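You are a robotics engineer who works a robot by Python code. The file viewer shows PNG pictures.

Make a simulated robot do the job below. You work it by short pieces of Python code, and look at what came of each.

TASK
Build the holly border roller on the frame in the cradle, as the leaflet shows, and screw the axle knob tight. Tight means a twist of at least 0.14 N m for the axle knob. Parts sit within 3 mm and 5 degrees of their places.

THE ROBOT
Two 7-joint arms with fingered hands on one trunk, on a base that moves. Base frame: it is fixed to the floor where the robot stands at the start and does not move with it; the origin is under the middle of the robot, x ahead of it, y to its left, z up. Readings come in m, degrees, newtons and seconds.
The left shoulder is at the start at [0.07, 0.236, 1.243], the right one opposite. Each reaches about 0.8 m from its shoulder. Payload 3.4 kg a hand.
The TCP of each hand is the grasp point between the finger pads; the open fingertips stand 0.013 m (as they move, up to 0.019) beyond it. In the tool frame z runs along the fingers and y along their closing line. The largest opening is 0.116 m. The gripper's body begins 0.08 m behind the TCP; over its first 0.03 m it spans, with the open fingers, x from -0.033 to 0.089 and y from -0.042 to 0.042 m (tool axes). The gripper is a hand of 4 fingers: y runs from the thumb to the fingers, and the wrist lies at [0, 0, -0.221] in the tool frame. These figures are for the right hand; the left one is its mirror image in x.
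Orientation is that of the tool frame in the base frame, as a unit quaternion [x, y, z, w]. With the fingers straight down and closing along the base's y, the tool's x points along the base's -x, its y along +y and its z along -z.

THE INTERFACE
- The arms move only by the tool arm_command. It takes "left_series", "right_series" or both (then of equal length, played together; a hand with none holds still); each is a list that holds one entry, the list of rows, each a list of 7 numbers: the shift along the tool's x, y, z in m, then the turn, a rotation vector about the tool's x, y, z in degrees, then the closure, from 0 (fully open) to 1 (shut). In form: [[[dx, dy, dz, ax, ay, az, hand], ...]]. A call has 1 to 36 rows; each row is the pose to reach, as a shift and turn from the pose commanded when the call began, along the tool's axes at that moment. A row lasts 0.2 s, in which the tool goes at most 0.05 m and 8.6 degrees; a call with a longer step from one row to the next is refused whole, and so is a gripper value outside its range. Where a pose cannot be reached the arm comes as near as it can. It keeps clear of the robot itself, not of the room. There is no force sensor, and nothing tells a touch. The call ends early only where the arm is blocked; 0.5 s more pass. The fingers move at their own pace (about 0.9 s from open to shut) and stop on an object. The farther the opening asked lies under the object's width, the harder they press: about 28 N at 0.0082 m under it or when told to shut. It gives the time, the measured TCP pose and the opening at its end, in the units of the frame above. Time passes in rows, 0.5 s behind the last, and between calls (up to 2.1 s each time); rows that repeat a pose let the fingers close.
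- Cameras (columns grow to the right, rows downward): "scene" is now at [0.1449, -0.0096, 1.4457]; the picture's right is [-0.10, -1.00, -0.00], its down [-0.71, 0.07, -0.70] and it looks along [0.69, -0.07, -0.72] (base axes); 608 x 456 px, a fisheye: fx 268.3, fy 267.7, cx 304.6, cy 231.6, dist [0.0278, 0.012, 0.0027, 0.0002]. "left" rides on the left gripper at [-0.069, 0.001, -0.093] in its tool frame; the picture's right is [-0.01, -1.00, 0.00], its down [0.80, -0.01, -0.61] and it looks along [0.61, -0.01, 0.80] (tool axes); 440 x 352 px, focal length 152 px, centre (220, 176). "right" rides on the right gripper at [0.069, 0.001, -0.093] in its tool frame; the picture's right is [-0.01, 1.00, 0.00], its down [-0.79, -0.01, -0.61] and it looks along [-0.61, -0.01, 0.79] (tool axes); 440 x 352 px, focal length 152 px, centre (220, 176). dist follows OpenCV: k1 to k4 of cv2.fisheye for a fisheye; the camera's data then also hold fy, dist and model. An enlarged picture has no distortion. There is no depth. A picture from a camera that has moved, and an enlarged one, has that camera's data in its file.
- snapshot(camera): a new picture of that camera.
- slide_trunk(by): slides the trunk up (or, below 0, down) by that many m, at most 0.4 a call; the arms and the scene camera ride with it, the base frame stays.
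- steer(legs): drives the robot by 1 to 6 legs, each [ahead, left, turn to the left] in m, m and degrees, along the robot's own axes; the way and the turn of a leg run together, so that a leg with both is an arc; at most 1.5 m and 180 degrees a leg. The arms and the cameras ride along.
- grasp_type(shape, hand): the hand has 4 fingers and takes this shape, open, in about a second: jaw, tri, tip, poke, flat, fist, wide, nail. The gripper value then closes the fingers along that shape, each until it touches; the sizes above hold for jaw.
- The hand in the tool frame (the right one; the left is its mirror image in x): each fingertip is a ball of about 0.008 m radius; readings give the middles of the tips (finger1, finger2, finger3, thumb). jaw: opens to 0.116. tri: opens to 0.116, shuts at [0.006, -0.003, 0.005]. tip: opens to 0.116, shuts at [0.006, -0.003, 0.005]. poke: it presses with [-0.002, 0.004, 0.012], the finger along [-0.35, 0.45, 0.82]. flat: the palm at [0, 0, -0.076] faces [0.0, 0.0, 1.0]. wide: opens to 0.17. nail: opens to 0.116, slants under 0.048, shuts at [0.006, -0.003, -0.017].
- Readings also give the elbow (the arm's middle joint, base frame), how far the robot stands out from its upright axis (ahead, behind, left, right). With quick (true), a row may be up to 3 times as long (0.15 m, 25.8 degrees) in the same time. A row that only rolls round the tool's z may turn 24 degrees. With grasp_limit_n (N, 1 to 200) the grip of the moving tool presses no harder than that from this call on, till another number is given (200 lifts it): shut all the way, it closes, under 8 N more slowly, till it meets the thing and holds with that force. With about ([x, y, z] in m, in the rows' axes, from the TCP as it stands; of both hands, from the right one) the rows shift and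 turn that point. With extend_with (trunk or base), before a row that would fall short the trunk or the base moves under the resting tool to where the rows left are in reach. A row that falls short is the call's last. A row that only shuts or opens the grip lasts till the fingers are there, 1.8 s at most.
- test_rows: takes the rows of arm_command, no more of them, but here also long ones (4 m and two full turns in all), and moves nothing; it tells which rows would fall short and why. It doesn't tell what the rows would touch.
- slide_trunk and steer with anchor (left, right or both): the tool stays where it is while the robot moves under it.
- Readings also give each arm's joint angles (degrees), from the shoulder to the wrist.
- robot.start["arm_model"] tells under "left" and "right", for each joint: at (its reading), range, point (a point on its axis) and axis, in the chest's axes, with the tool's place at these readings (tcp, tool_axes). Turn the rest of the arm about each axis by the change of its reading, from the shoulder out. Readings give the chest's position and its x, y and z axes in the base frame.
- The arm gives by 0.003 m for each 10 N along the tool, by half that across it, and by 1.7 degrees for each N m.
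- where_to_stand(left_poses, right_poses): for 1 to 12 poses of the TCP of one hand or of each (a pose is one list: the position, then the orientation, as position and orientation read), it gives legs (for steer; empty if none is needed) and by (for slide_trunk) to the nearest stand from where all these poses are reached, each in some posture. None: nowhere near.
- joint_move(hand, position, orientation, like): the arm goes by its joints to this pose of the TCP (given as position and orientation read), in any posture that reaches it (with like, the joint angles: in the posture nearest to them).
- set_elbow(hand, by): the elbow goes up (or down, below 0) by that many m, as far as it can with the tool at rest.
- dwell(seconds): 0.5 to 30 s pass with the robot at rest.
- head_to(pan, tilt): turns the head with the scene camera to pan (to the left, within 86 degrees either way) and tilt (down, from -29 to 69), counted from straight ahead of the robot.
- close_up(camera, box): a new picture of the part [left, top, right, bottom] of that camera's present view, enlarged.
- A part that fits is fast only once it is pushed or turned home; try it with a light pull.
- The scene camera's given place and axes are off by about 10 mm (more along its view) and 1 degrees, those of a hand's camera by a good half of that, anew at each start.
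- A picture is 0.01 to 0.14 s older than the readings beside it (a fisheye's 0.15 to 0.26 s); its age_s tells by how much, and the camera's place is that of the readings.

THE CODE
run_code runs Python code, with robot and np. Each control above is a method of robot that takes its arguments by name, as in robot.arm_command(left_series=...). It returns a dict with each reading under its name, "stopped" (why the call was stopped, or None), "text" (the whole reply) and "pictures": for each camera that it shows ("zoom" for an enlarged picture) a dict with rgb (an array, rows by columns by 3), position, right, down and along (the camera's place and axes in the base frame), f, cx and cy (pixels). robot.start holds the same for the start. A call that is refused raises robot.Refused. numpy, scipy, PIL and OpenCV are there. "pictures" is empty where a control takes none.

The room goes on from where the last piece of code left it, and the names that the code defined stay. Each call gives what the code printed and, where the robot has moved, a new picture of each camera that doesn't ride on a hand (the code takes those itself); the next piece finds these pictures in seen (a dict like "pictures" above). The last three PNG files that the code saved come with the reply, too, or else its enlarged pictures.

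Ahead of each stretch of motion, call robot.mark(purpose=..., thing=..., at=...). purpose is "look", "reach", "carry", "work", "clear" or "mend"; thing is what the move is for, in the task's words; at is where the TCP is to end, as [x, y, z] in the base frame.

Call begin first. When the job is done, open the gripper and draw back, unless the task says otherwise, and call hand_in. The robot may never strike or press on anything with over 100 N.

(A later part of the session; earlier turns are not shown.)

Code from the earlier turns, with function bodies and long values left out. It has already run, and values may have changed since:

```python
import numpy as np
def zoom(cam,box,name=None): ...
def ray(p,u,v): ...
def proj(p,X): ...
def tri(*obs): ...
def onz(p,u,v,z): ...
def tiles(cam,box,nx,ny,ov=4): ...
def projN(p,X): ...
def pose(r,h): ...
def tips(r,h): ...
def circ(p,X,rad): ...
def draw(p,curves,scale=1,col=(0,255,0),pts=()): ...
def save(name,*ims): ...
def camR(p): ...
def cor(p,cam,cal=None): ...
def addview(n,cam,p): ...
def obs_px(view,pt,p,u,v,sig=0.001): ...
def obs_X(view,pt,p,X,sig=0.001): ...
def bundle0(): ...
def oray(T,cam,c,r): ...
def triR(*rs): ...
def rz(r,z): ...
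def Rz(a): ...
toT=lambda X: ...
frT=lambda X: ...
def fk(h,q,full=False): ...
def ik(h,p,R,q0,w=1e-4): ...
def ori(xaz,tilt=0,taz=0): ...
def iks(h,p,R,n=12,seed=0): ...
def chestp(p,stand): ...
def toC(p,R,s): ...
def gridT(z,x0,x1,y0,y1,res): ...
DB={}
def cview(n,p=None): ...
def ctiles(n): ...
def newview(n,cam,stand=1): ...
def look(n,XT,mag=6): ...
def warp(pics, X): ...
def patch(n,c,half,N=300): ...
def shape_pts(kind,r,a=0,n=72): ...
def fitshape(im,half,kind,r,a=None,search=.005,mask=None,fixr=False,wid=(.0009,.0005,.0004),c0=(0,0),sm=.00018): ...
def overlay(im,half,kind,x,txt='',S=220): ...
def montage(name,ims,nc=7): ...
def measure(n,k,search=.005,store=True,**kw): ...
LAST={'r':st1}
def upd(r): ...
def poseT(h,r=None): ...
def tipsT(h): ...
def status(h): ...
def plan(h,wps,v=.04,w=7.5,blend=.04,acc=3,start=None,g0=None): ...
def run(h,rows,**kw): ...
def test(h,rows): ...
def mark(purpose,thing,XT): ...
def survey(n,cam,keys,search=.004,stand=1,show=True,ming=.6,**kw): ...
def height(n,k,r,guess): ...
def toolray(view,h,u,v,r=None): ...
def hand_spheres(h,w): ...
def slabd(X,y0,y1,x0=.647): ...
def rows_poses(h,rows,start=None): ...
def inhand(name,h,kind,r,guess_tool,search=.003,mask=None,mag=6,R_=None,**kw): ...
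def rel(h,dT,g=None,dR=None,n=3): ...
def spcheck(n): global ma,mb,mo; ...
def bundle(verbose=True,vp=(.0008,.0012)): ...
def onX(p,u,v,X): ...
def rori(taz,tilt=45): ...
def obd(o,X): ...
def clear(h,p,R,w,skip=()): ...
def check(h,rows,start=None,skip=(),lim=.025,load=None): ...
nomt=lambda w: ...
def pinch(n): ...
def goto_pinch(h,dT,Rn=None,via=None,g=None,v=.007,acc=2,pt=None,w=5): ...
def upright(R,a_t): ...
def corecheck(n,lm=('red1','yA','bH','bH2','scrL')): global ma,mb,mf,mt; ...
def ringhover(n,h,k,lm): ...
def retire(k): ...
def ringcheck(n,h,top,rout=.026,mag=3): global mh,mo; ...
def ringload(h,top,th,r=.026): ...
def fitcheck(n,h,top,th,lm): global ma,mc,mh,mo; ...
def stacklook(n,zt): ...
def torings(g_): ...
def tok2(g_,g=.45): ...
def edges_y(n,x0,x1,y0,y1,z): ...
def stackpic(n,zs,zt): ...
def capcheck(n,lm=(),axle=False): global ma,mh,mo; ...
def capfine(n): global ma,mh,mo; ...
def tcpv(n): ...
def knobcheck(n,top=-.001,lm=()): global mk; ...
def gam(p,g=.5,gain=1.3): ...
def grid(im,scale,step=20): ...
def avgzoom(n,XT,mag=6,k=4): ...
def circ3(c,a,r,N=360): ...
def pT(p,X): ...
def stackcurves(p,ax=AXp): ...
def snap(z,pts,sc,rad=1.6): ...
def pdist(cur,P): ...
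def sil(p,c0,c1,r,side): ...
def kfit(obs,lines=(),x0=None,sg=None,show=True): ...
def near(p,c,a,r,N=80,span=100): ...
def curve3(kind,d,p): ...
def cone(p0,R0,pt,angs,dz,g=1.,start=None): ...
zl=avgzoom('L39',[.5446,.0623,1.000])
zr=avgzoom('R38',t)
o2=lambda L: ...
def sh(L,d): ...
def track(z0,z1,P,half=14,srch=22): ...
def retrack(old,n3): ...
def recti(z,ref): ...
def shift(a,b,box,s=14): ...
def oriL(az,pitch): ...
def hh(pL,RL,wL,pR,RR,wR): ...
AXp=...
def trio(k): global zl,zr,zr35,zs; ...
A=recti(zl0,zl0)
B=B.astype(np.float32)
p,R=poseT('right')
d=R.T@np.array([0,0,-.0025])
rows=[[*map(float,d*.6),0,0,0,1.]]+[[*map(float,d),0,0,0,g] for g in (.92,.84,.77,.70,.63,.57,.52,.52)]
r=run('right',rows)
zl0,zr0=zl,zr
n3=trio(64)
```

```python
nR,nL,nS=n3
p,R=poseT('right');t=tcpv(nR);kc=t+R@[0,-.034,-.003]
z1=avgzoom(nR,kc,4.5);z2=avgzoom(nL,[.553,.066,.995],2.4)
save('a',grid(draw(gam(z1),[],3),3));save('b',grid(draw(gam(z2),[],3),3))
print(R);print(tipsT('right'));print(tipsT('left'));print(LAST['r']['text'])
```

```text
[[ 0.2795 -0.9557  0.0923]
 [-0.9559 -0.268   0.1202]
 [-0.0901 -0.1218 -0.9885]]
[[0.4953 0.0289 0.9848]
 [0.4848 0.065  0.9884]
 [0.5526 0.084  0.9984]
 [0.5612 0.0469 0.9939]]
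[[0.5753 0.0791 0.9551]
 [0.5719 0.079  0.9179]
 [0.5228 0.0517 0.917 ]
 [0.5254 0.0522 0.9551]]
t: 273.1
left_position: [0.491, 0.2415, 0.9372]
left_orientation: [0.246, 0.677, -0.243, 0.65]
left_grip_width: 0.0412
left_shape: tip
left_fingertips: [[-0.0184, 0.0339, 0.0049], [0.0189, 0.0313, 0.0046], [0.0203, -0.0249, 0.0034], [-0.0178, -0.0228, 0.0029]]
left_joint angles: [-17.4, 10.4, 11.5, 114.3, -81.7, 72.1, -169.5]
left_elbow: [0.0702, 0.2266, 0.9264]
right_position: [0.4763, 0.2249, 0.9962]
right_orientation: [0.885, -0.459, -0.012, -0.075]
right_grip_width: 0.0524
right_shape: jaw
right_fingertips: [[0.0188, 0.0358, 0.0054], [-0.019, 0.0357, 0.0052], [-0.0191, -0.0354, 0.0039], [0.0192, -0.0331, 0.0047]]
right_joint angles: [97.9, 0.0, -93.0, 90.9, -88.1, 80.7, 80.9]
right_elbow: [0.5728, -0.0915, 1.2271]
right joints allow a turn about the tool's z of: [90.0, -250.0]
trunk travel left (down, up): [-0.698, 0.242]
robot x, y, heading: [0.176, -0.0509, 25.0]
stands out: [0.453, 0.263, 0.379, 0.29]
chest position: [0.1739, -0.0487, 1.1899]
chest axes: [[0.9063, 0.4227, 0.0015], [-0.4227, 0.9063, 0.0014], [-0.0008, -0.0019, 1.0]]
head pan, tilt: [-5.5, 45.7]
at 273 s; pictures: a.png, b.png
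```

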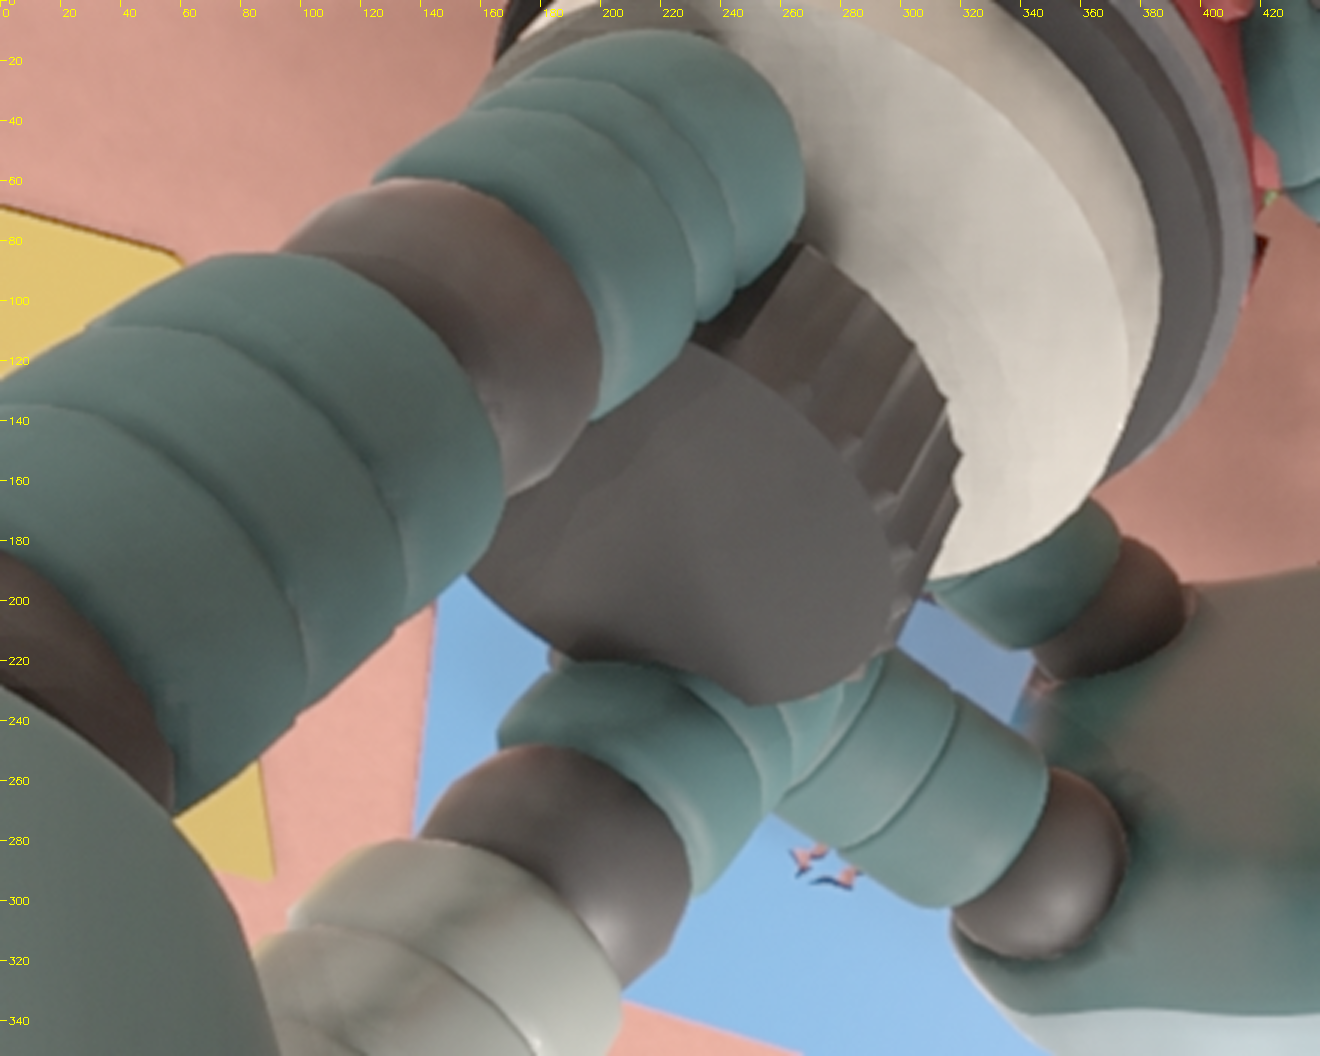

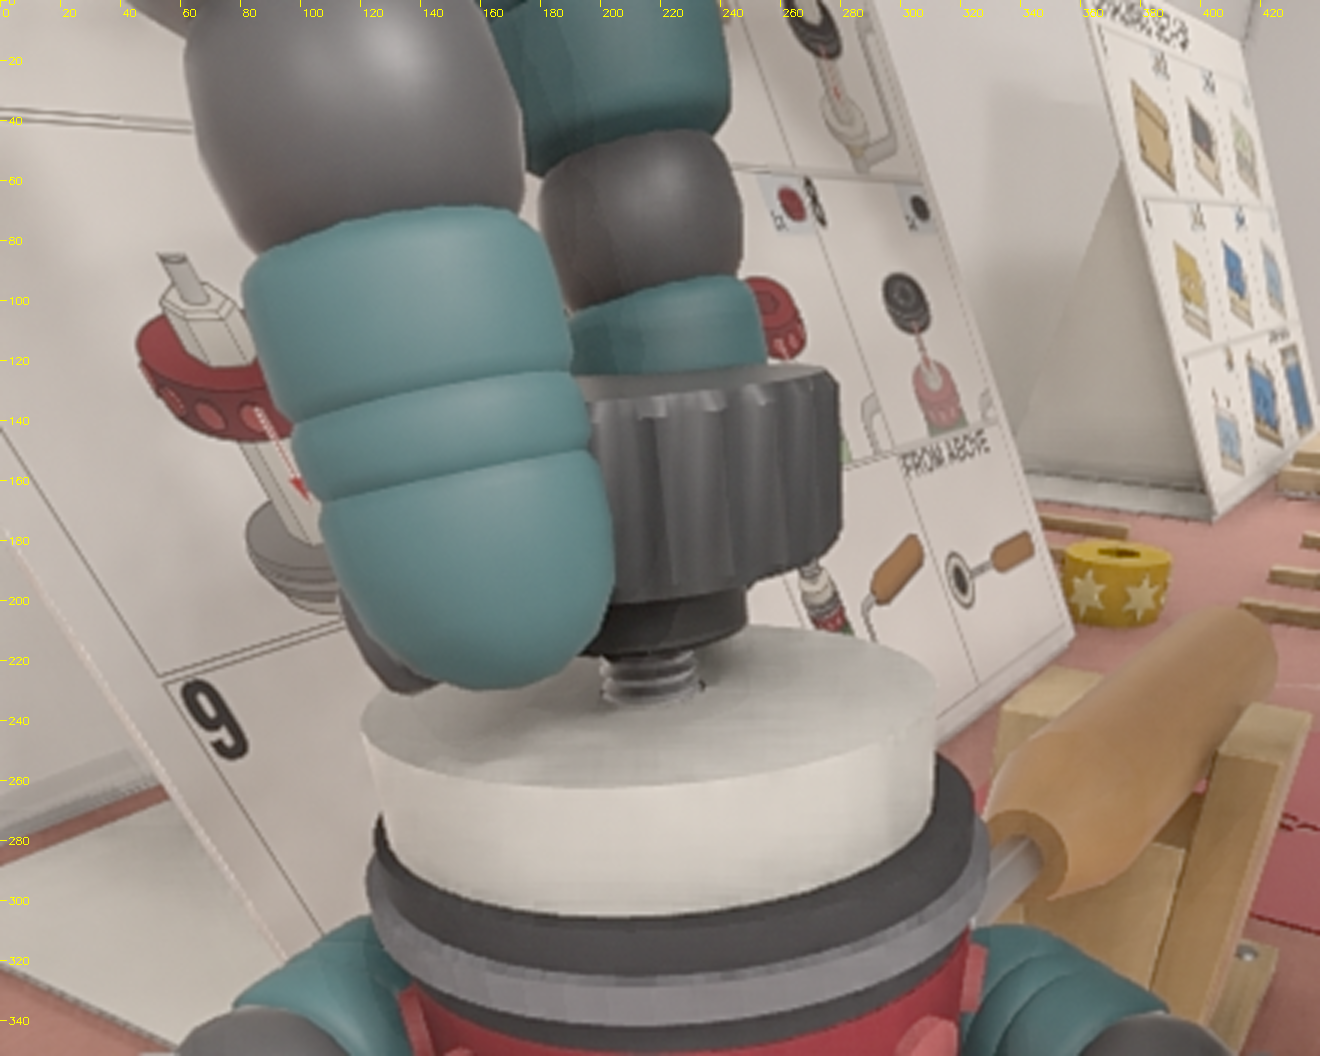

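```python
s=np.sin(np.pi/2*np.arange(1,7)/6)**2
rows=[[0,float(.027*k),float(-.0007*k),0,0,0,.52] for k in s]
mark('mend','axle knob (take the side load off)',[.5117,.0545,.996])
r=run('right',rows);print(r['stopped'],r['right_fingertips'],r['left_fingertips']);status('left')
print(tipsT('right'))
n3=trio(66);nR,nL,nS=n3
p,R=poseT('right');t=tcpv(nR);kc=t+R@[0,-.034,-.003]
z1=avgzoom(nR,kc,4.5)
save('b',draw(gam(z1),[],2),draw(DB[nL]['full'],[],2));save('c',draw(gam(look(nS,[.544,.0,.92],3.5),.7,1.25),[],1.6))
```

```text
right t 274.9 T [0.5157 0.058  0.9974] xaz -73.3 z [ 0.127   0.1208 -0.9845] w 0.0444 q [99.0, 0.5, -93.0, 95.2, -89.9, 80.6, 84.7] chest z 1.1901
None [[0.0192, 0.0197, 0.003], [-0.0192, 0.0209, 0.0029], [-0.0192, -0.0308, 0.0037], [0.0183, -0.0323, 0.004]] [[-0.0191, 0.0254, 0.0037], [0.019, 0.0285, 0.0053], [0.0193, -0.0287, 0.0057], [-0.0182, -0.0302, 0.0045]]
left t 274.9 T [0.5395 0.068  0.9355] xaz 99.1 z [ 0.4959 -0.8679 -0.0281] w 0.0416 q [-18.5, 10.1, 11.9, 115.0, -81.0, 72.9, -171.6] chest z 1.1901
[[0.5029 0.0347 0.9898]
 [0.4907 0.071  0.9928]
 [0.5399 0.0851 1.0001]
 [0.5521 0.0498 0.997 ]]
['R66', 'L67', 'S51'] tcp by cam [0.5152 0.0566 0.9979]
at 275 s; pictures: scene, a.png, b.png, c.png
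```

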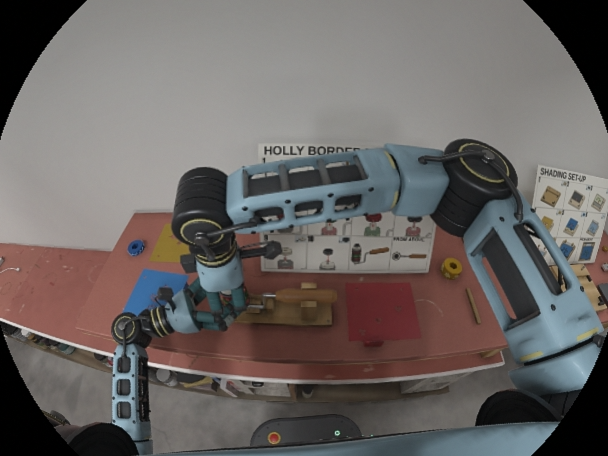

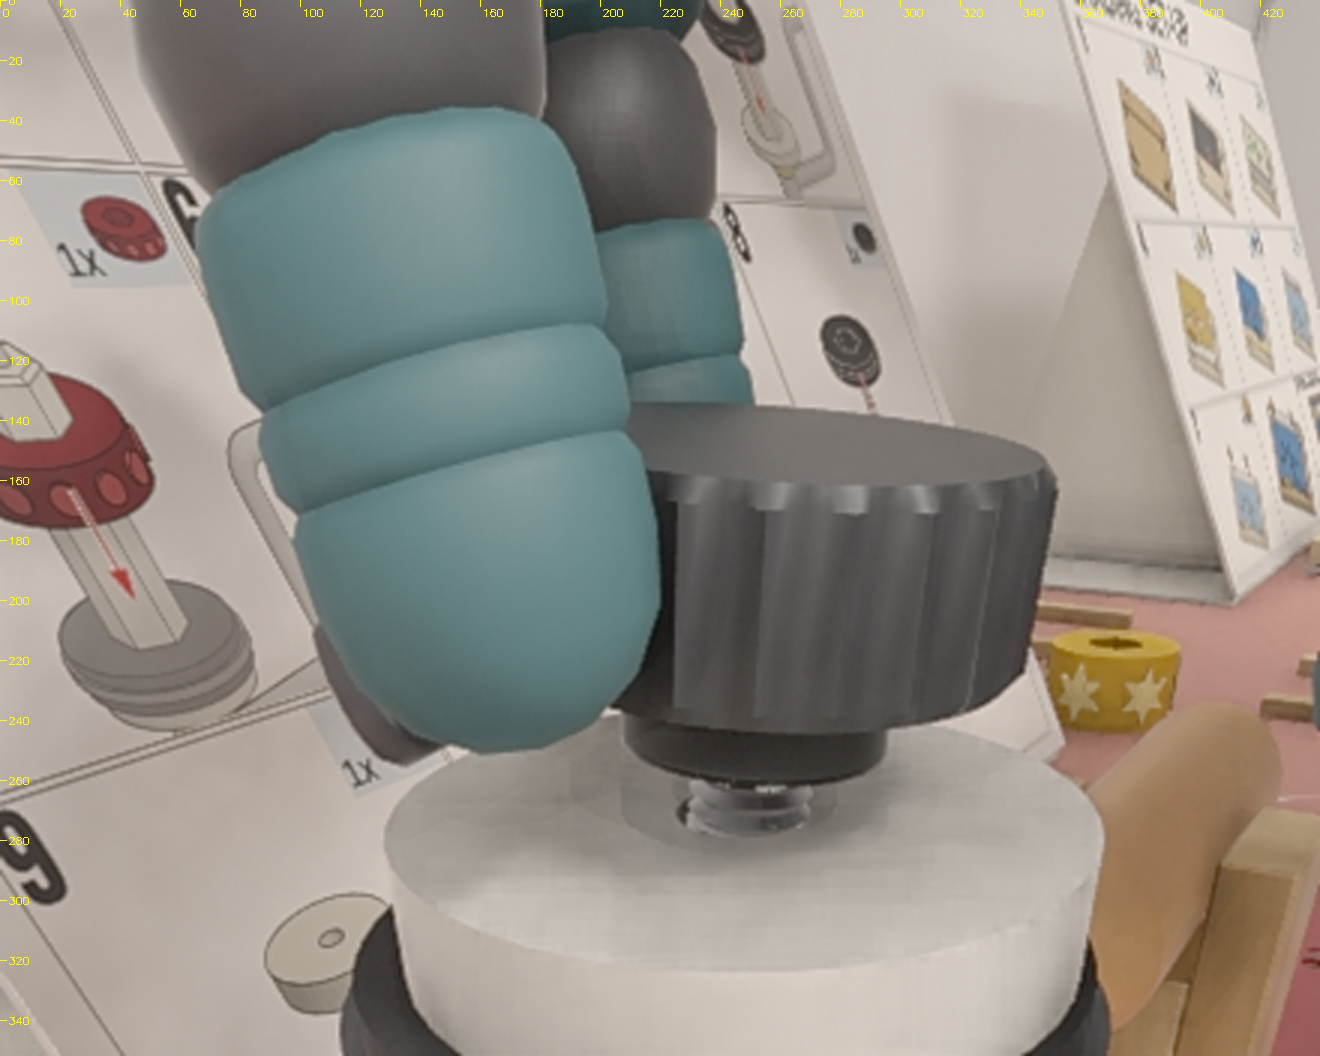

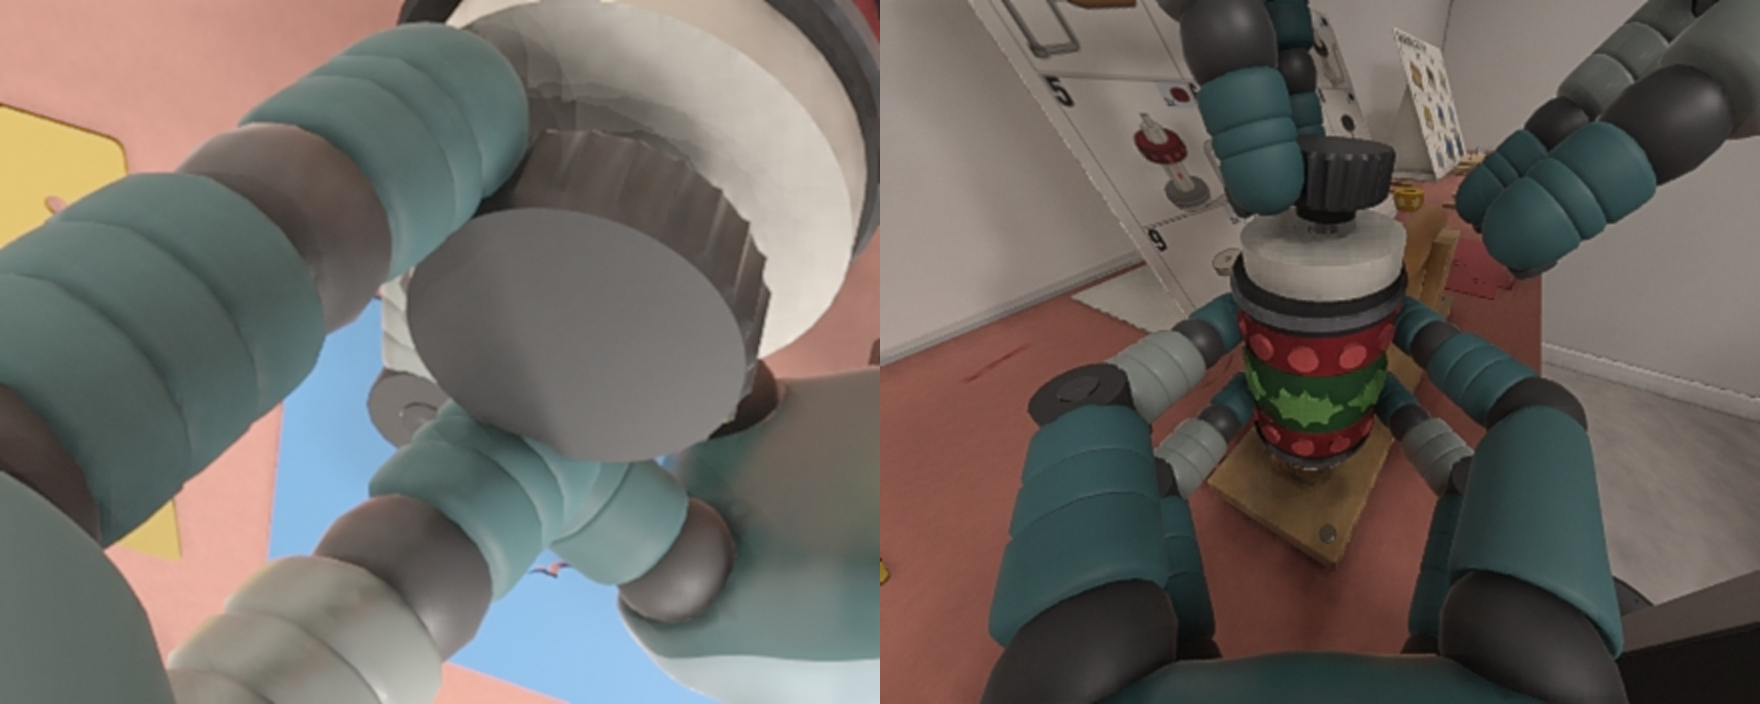

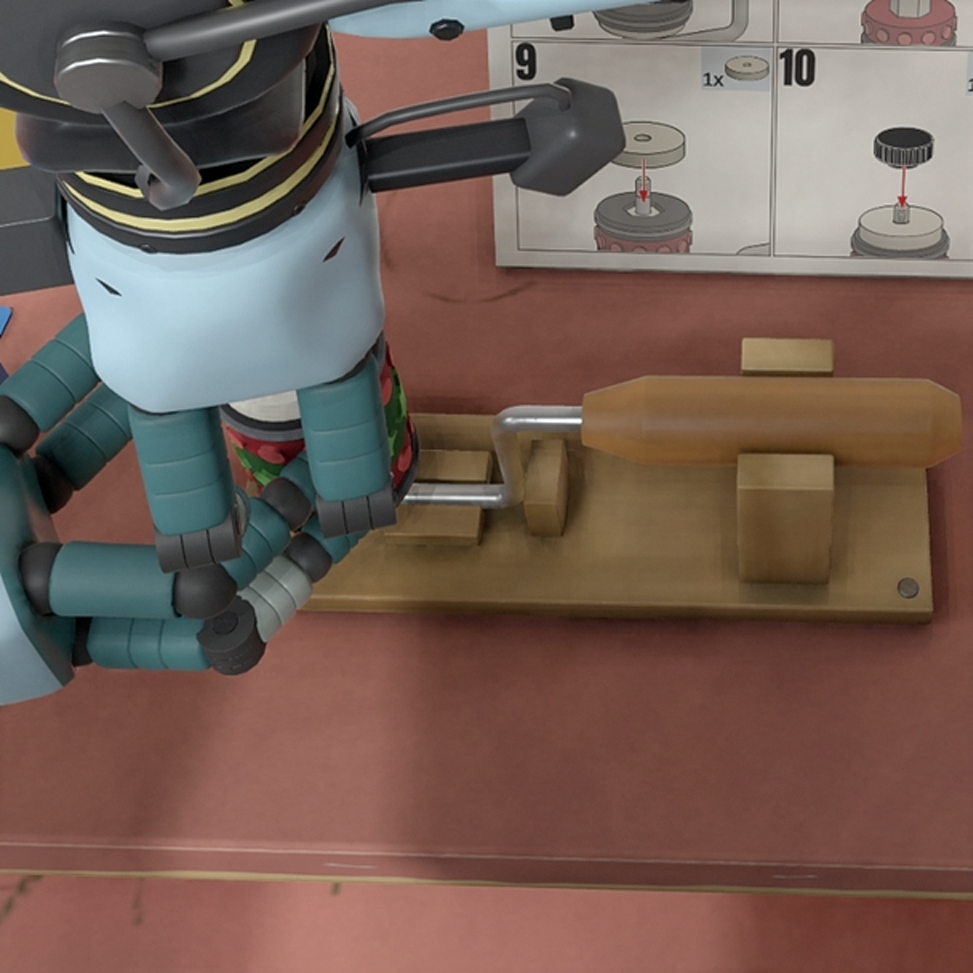

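```python
s=np.sin(np.pi/2*np.arange(1,7)/6)**2
rows=[[0,float(-.020*k),float(-.002*k),0,0,0,float(.52-.07*k)] for k in s]
mark('mend','axle knob (let go of it)',[.531,.060,1.002])
r=run('right',rows);print(r['stopped'],r['right_fingertips'],r['left_fingertips']);status('left')
print(tipsT('right'))
n3=trio(68);nR,nL,nS=n3
save('b',draw(DB[nR]['full'],[],2),draw(DB[nL]['full'],[],2));save('c',draw(gam(look(nS,[.544,.0,.92],3.5),.7,1.25),[],1.6))
```

```text
right t 276.6 T [0.5323 0.0599 1.0012] xaz -73.3 z [ 0.1214  0.121  -0.9852] w 0.0639 q [98.9, -0.1, -92.7, 91.0, -89.1, 81.1, 81.1] chest z 1.1911
None [[0.0187, 0.039, 0.0056], [-0.0189, 0.04, 0.0052], [-0.019, -0.04, 0.0054], [0.0183, -0.0398, 0.0047]] [[-0.0186, 0.0281, 0.0048], [0.019, 0.0285, 0.0053], [0.0193, -0.0287, 0.0057], [-0.0186, -0.028, 0.0041]]
left t 276.6 T [0.5424 0.0686 0.9357] xaz 118.1 z [ 0.4969 -0.8672 -0.0336] w 0.0413 q [-18.2, 10.2, 11.8, 114.9, -81.3, 72.7, -170.7] chest z 1.1911
[[0.5013 0.0322 0.9883]
 [0.4895 0.0677 0.9916]
 [0.5655 0.0896 1.0035]
 [0.5759 0.0539 1.0011]]
['R68', 'L69', 'S53'] tcp by cam [0.533  0.0602 1.001 ]
at 277 s; pictures: scene, a.png, b.png, c.png
```

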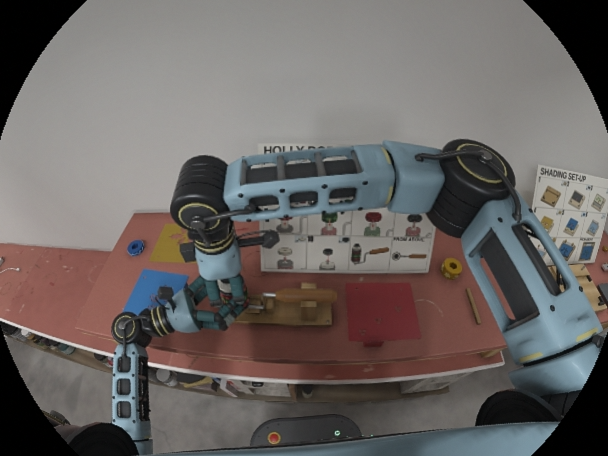

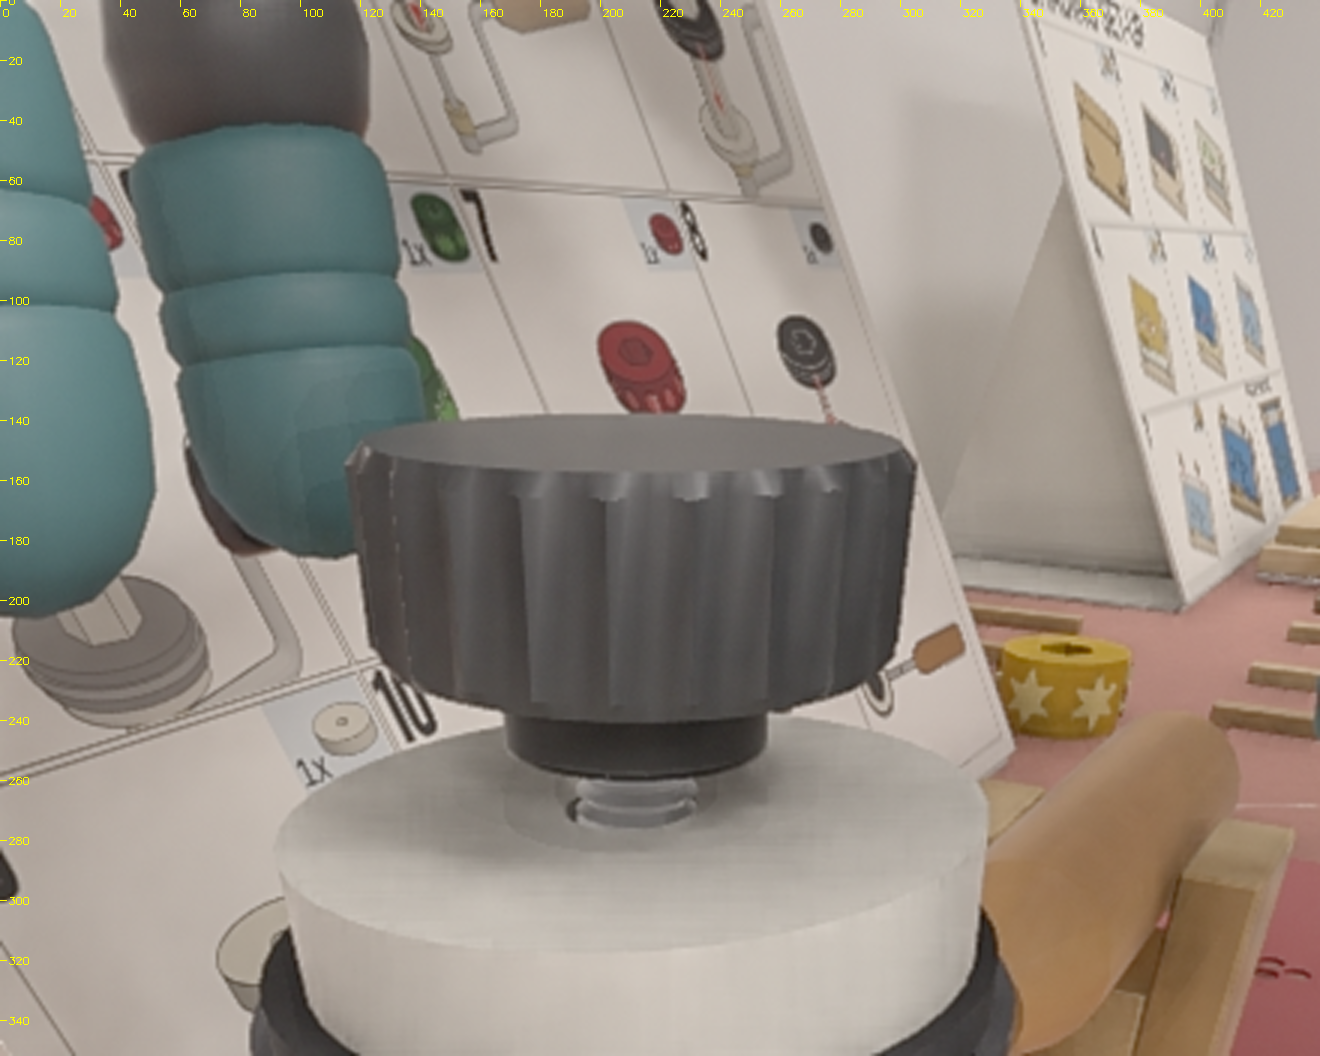

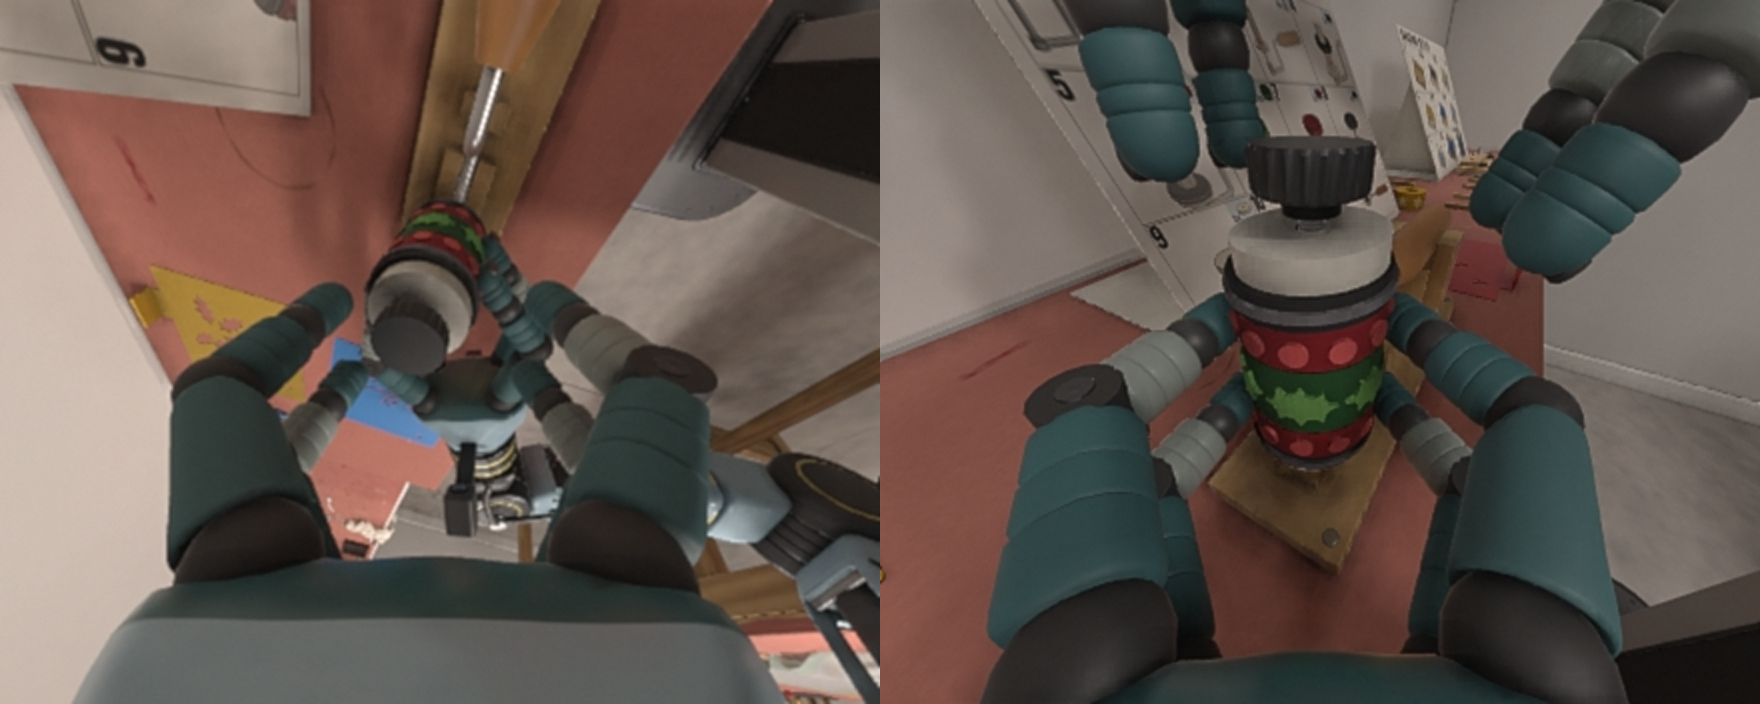

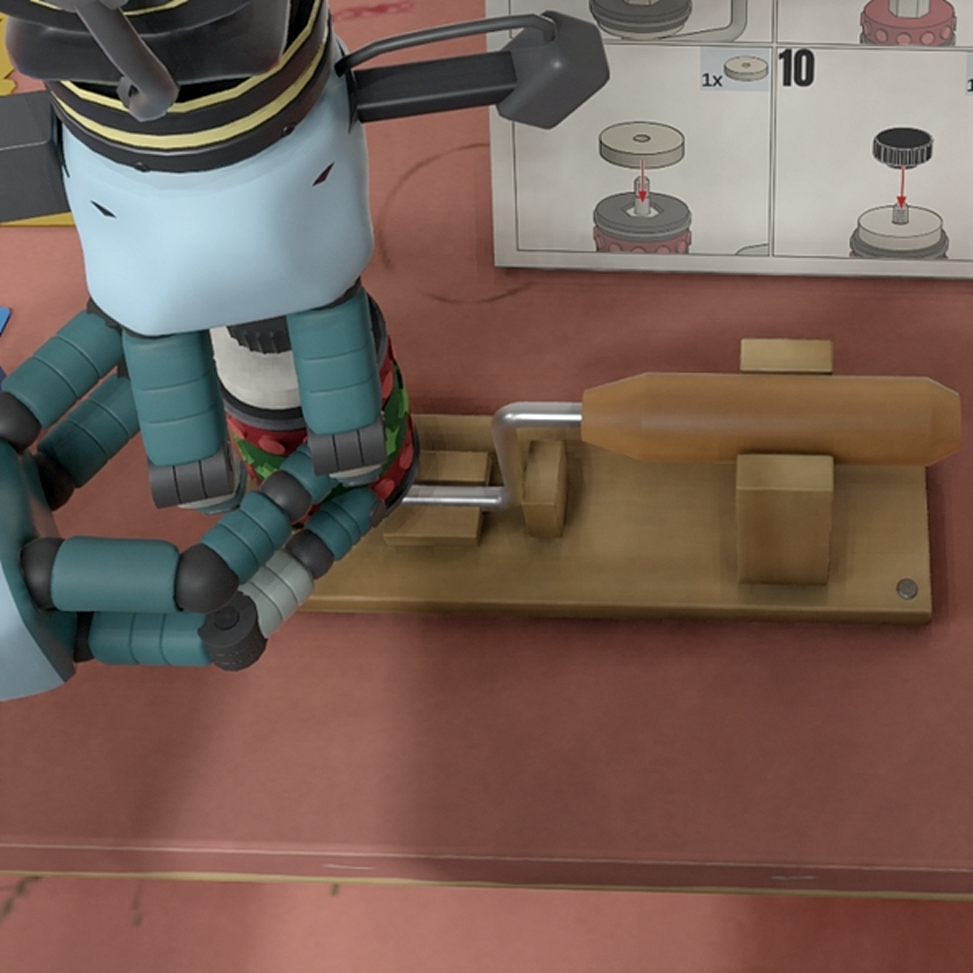

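```python
z1=avgzoom(nL,[*AXp,.962],2.6);z2=avgzoom(nR,[*AXp,.965],4.5)
z0=[t for t in DB['L49']['tiles'] if 250<t['f']<300][0];z3=look(nL,[*AXp,.955],1.8)
save('a',grid(draw(gam(z1,.6,1.3),[],3),3));save('b',draw(gam(z2,.6,1.3),[],3));save('c',draw(gam(z0,.7,1.25),[],2),draw(gam(z3,.7,1.25),[],2))
```

```text
at 277 s; pictures: a.png, b.png, c.png
```

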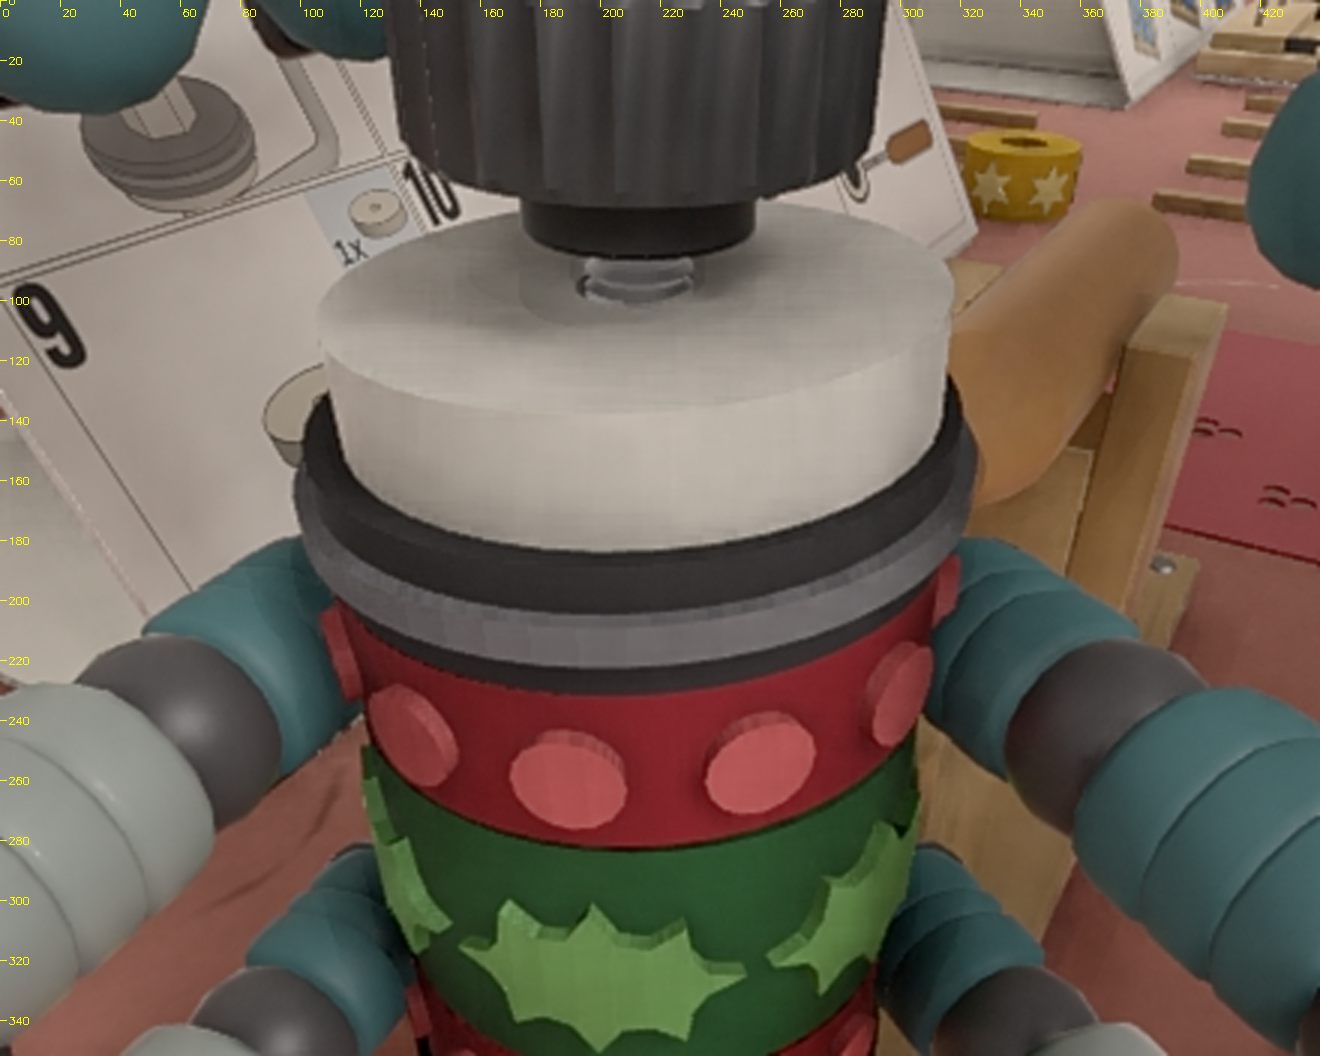

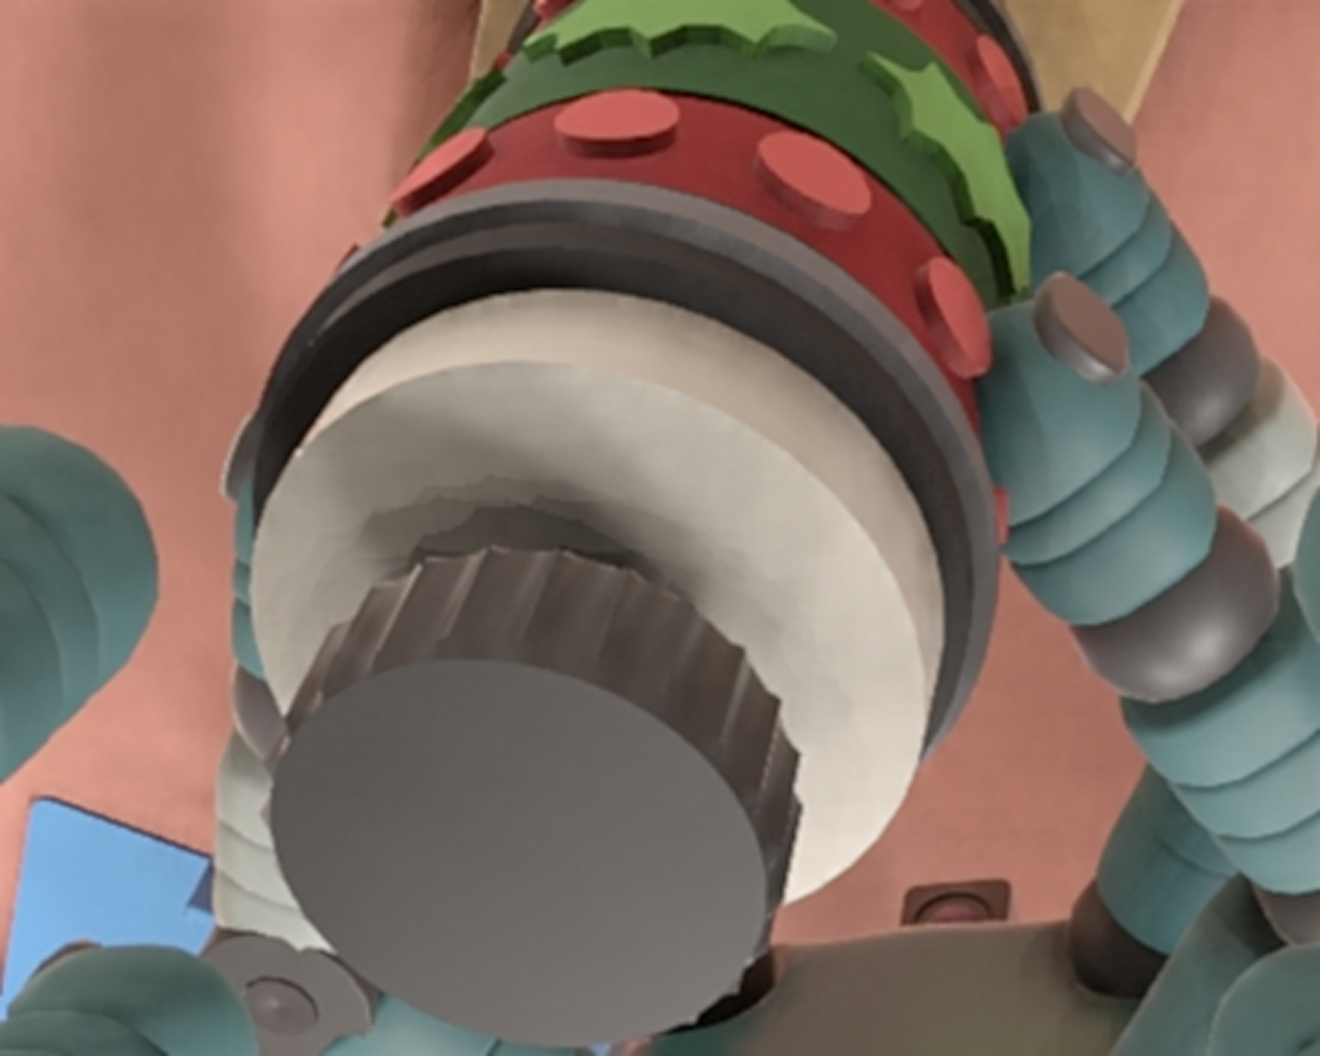

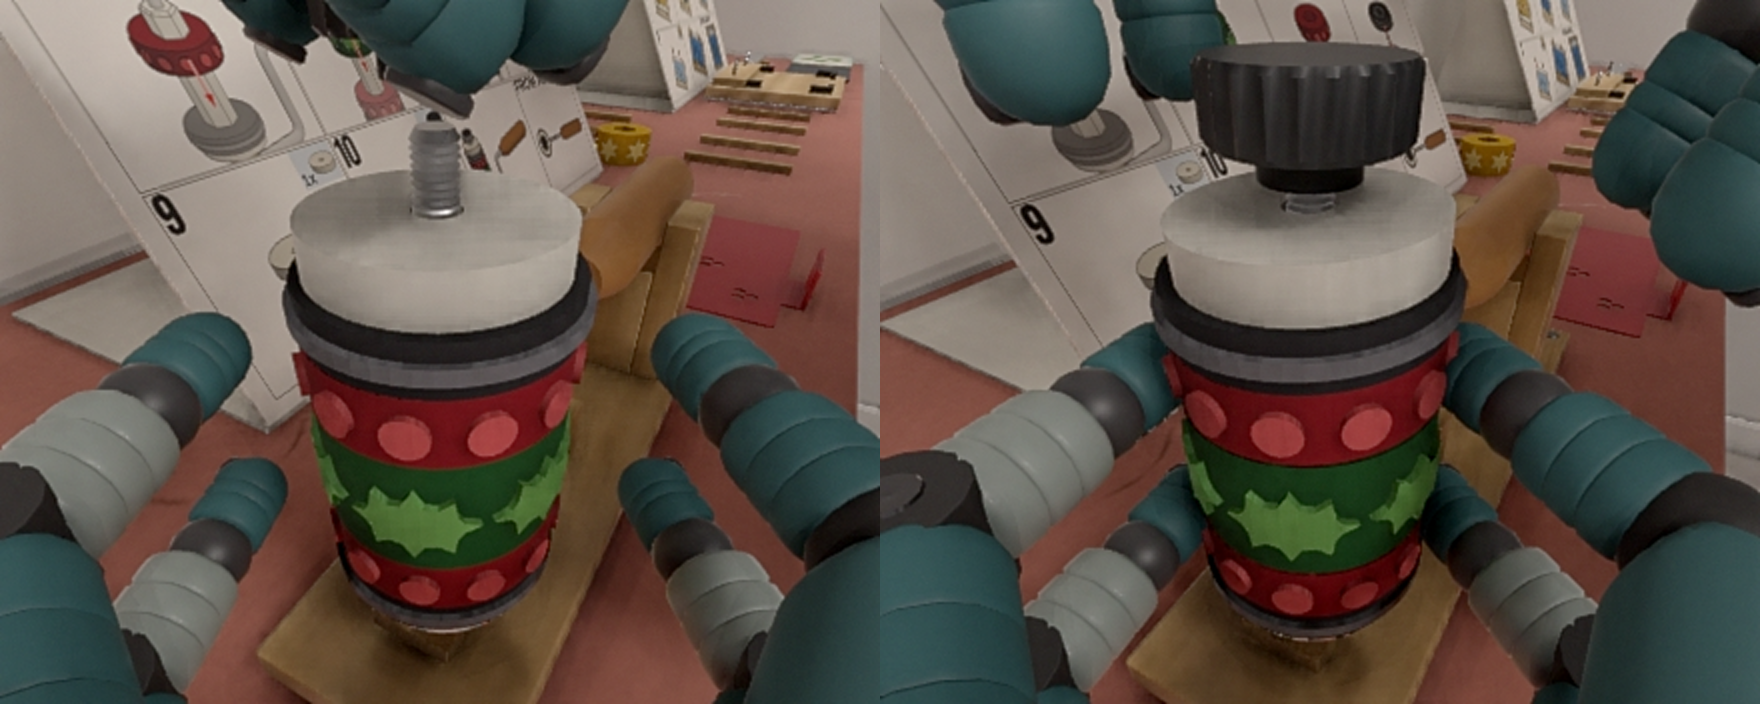

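```python
pl,Rl=poseT('left')
mark('clear','holly border roller',pl)
r=run('left',[[0,0,0,0,0,0,.40]]);print(r['stopped'],r['left_fingertips'])
n3=trio(70);nR,nL,nS=n3
z2=avgzoom(nR,[*AXp,.980],4.5);z3=look(nL,[*AXp,.955],1.8)
save('b',grid(draw(gam(z2,.6,1.3),[],3),3));save('c',draw(gam(z0,.7,1.25),[],2),draw(gam(z3,.7,1.25),[],2))
```

```text
left t 277.7 T [0.5423 0.0687 0.936 ] xaz 118.1 z [ 0.4969 -0.8672 -0.0336] w 0.0697 q [-18.2, 10.2, 11.8, 114.9, -81.3, 72.7, -170.6] chest z 1.1911
None [[-0.0194, 0.0427, 0.005], [0.0186, 0.0438, 0.0055], [0.0188, -0.0434, 0.0043], [-0.0186, -0.0429, 0.0038]]
['R70', 'L71', 'S55'] tcp by cam [0.5331 0.0602 1.001 ]
at 278 s; pictures: scene, a.png, b.png, c.png
```

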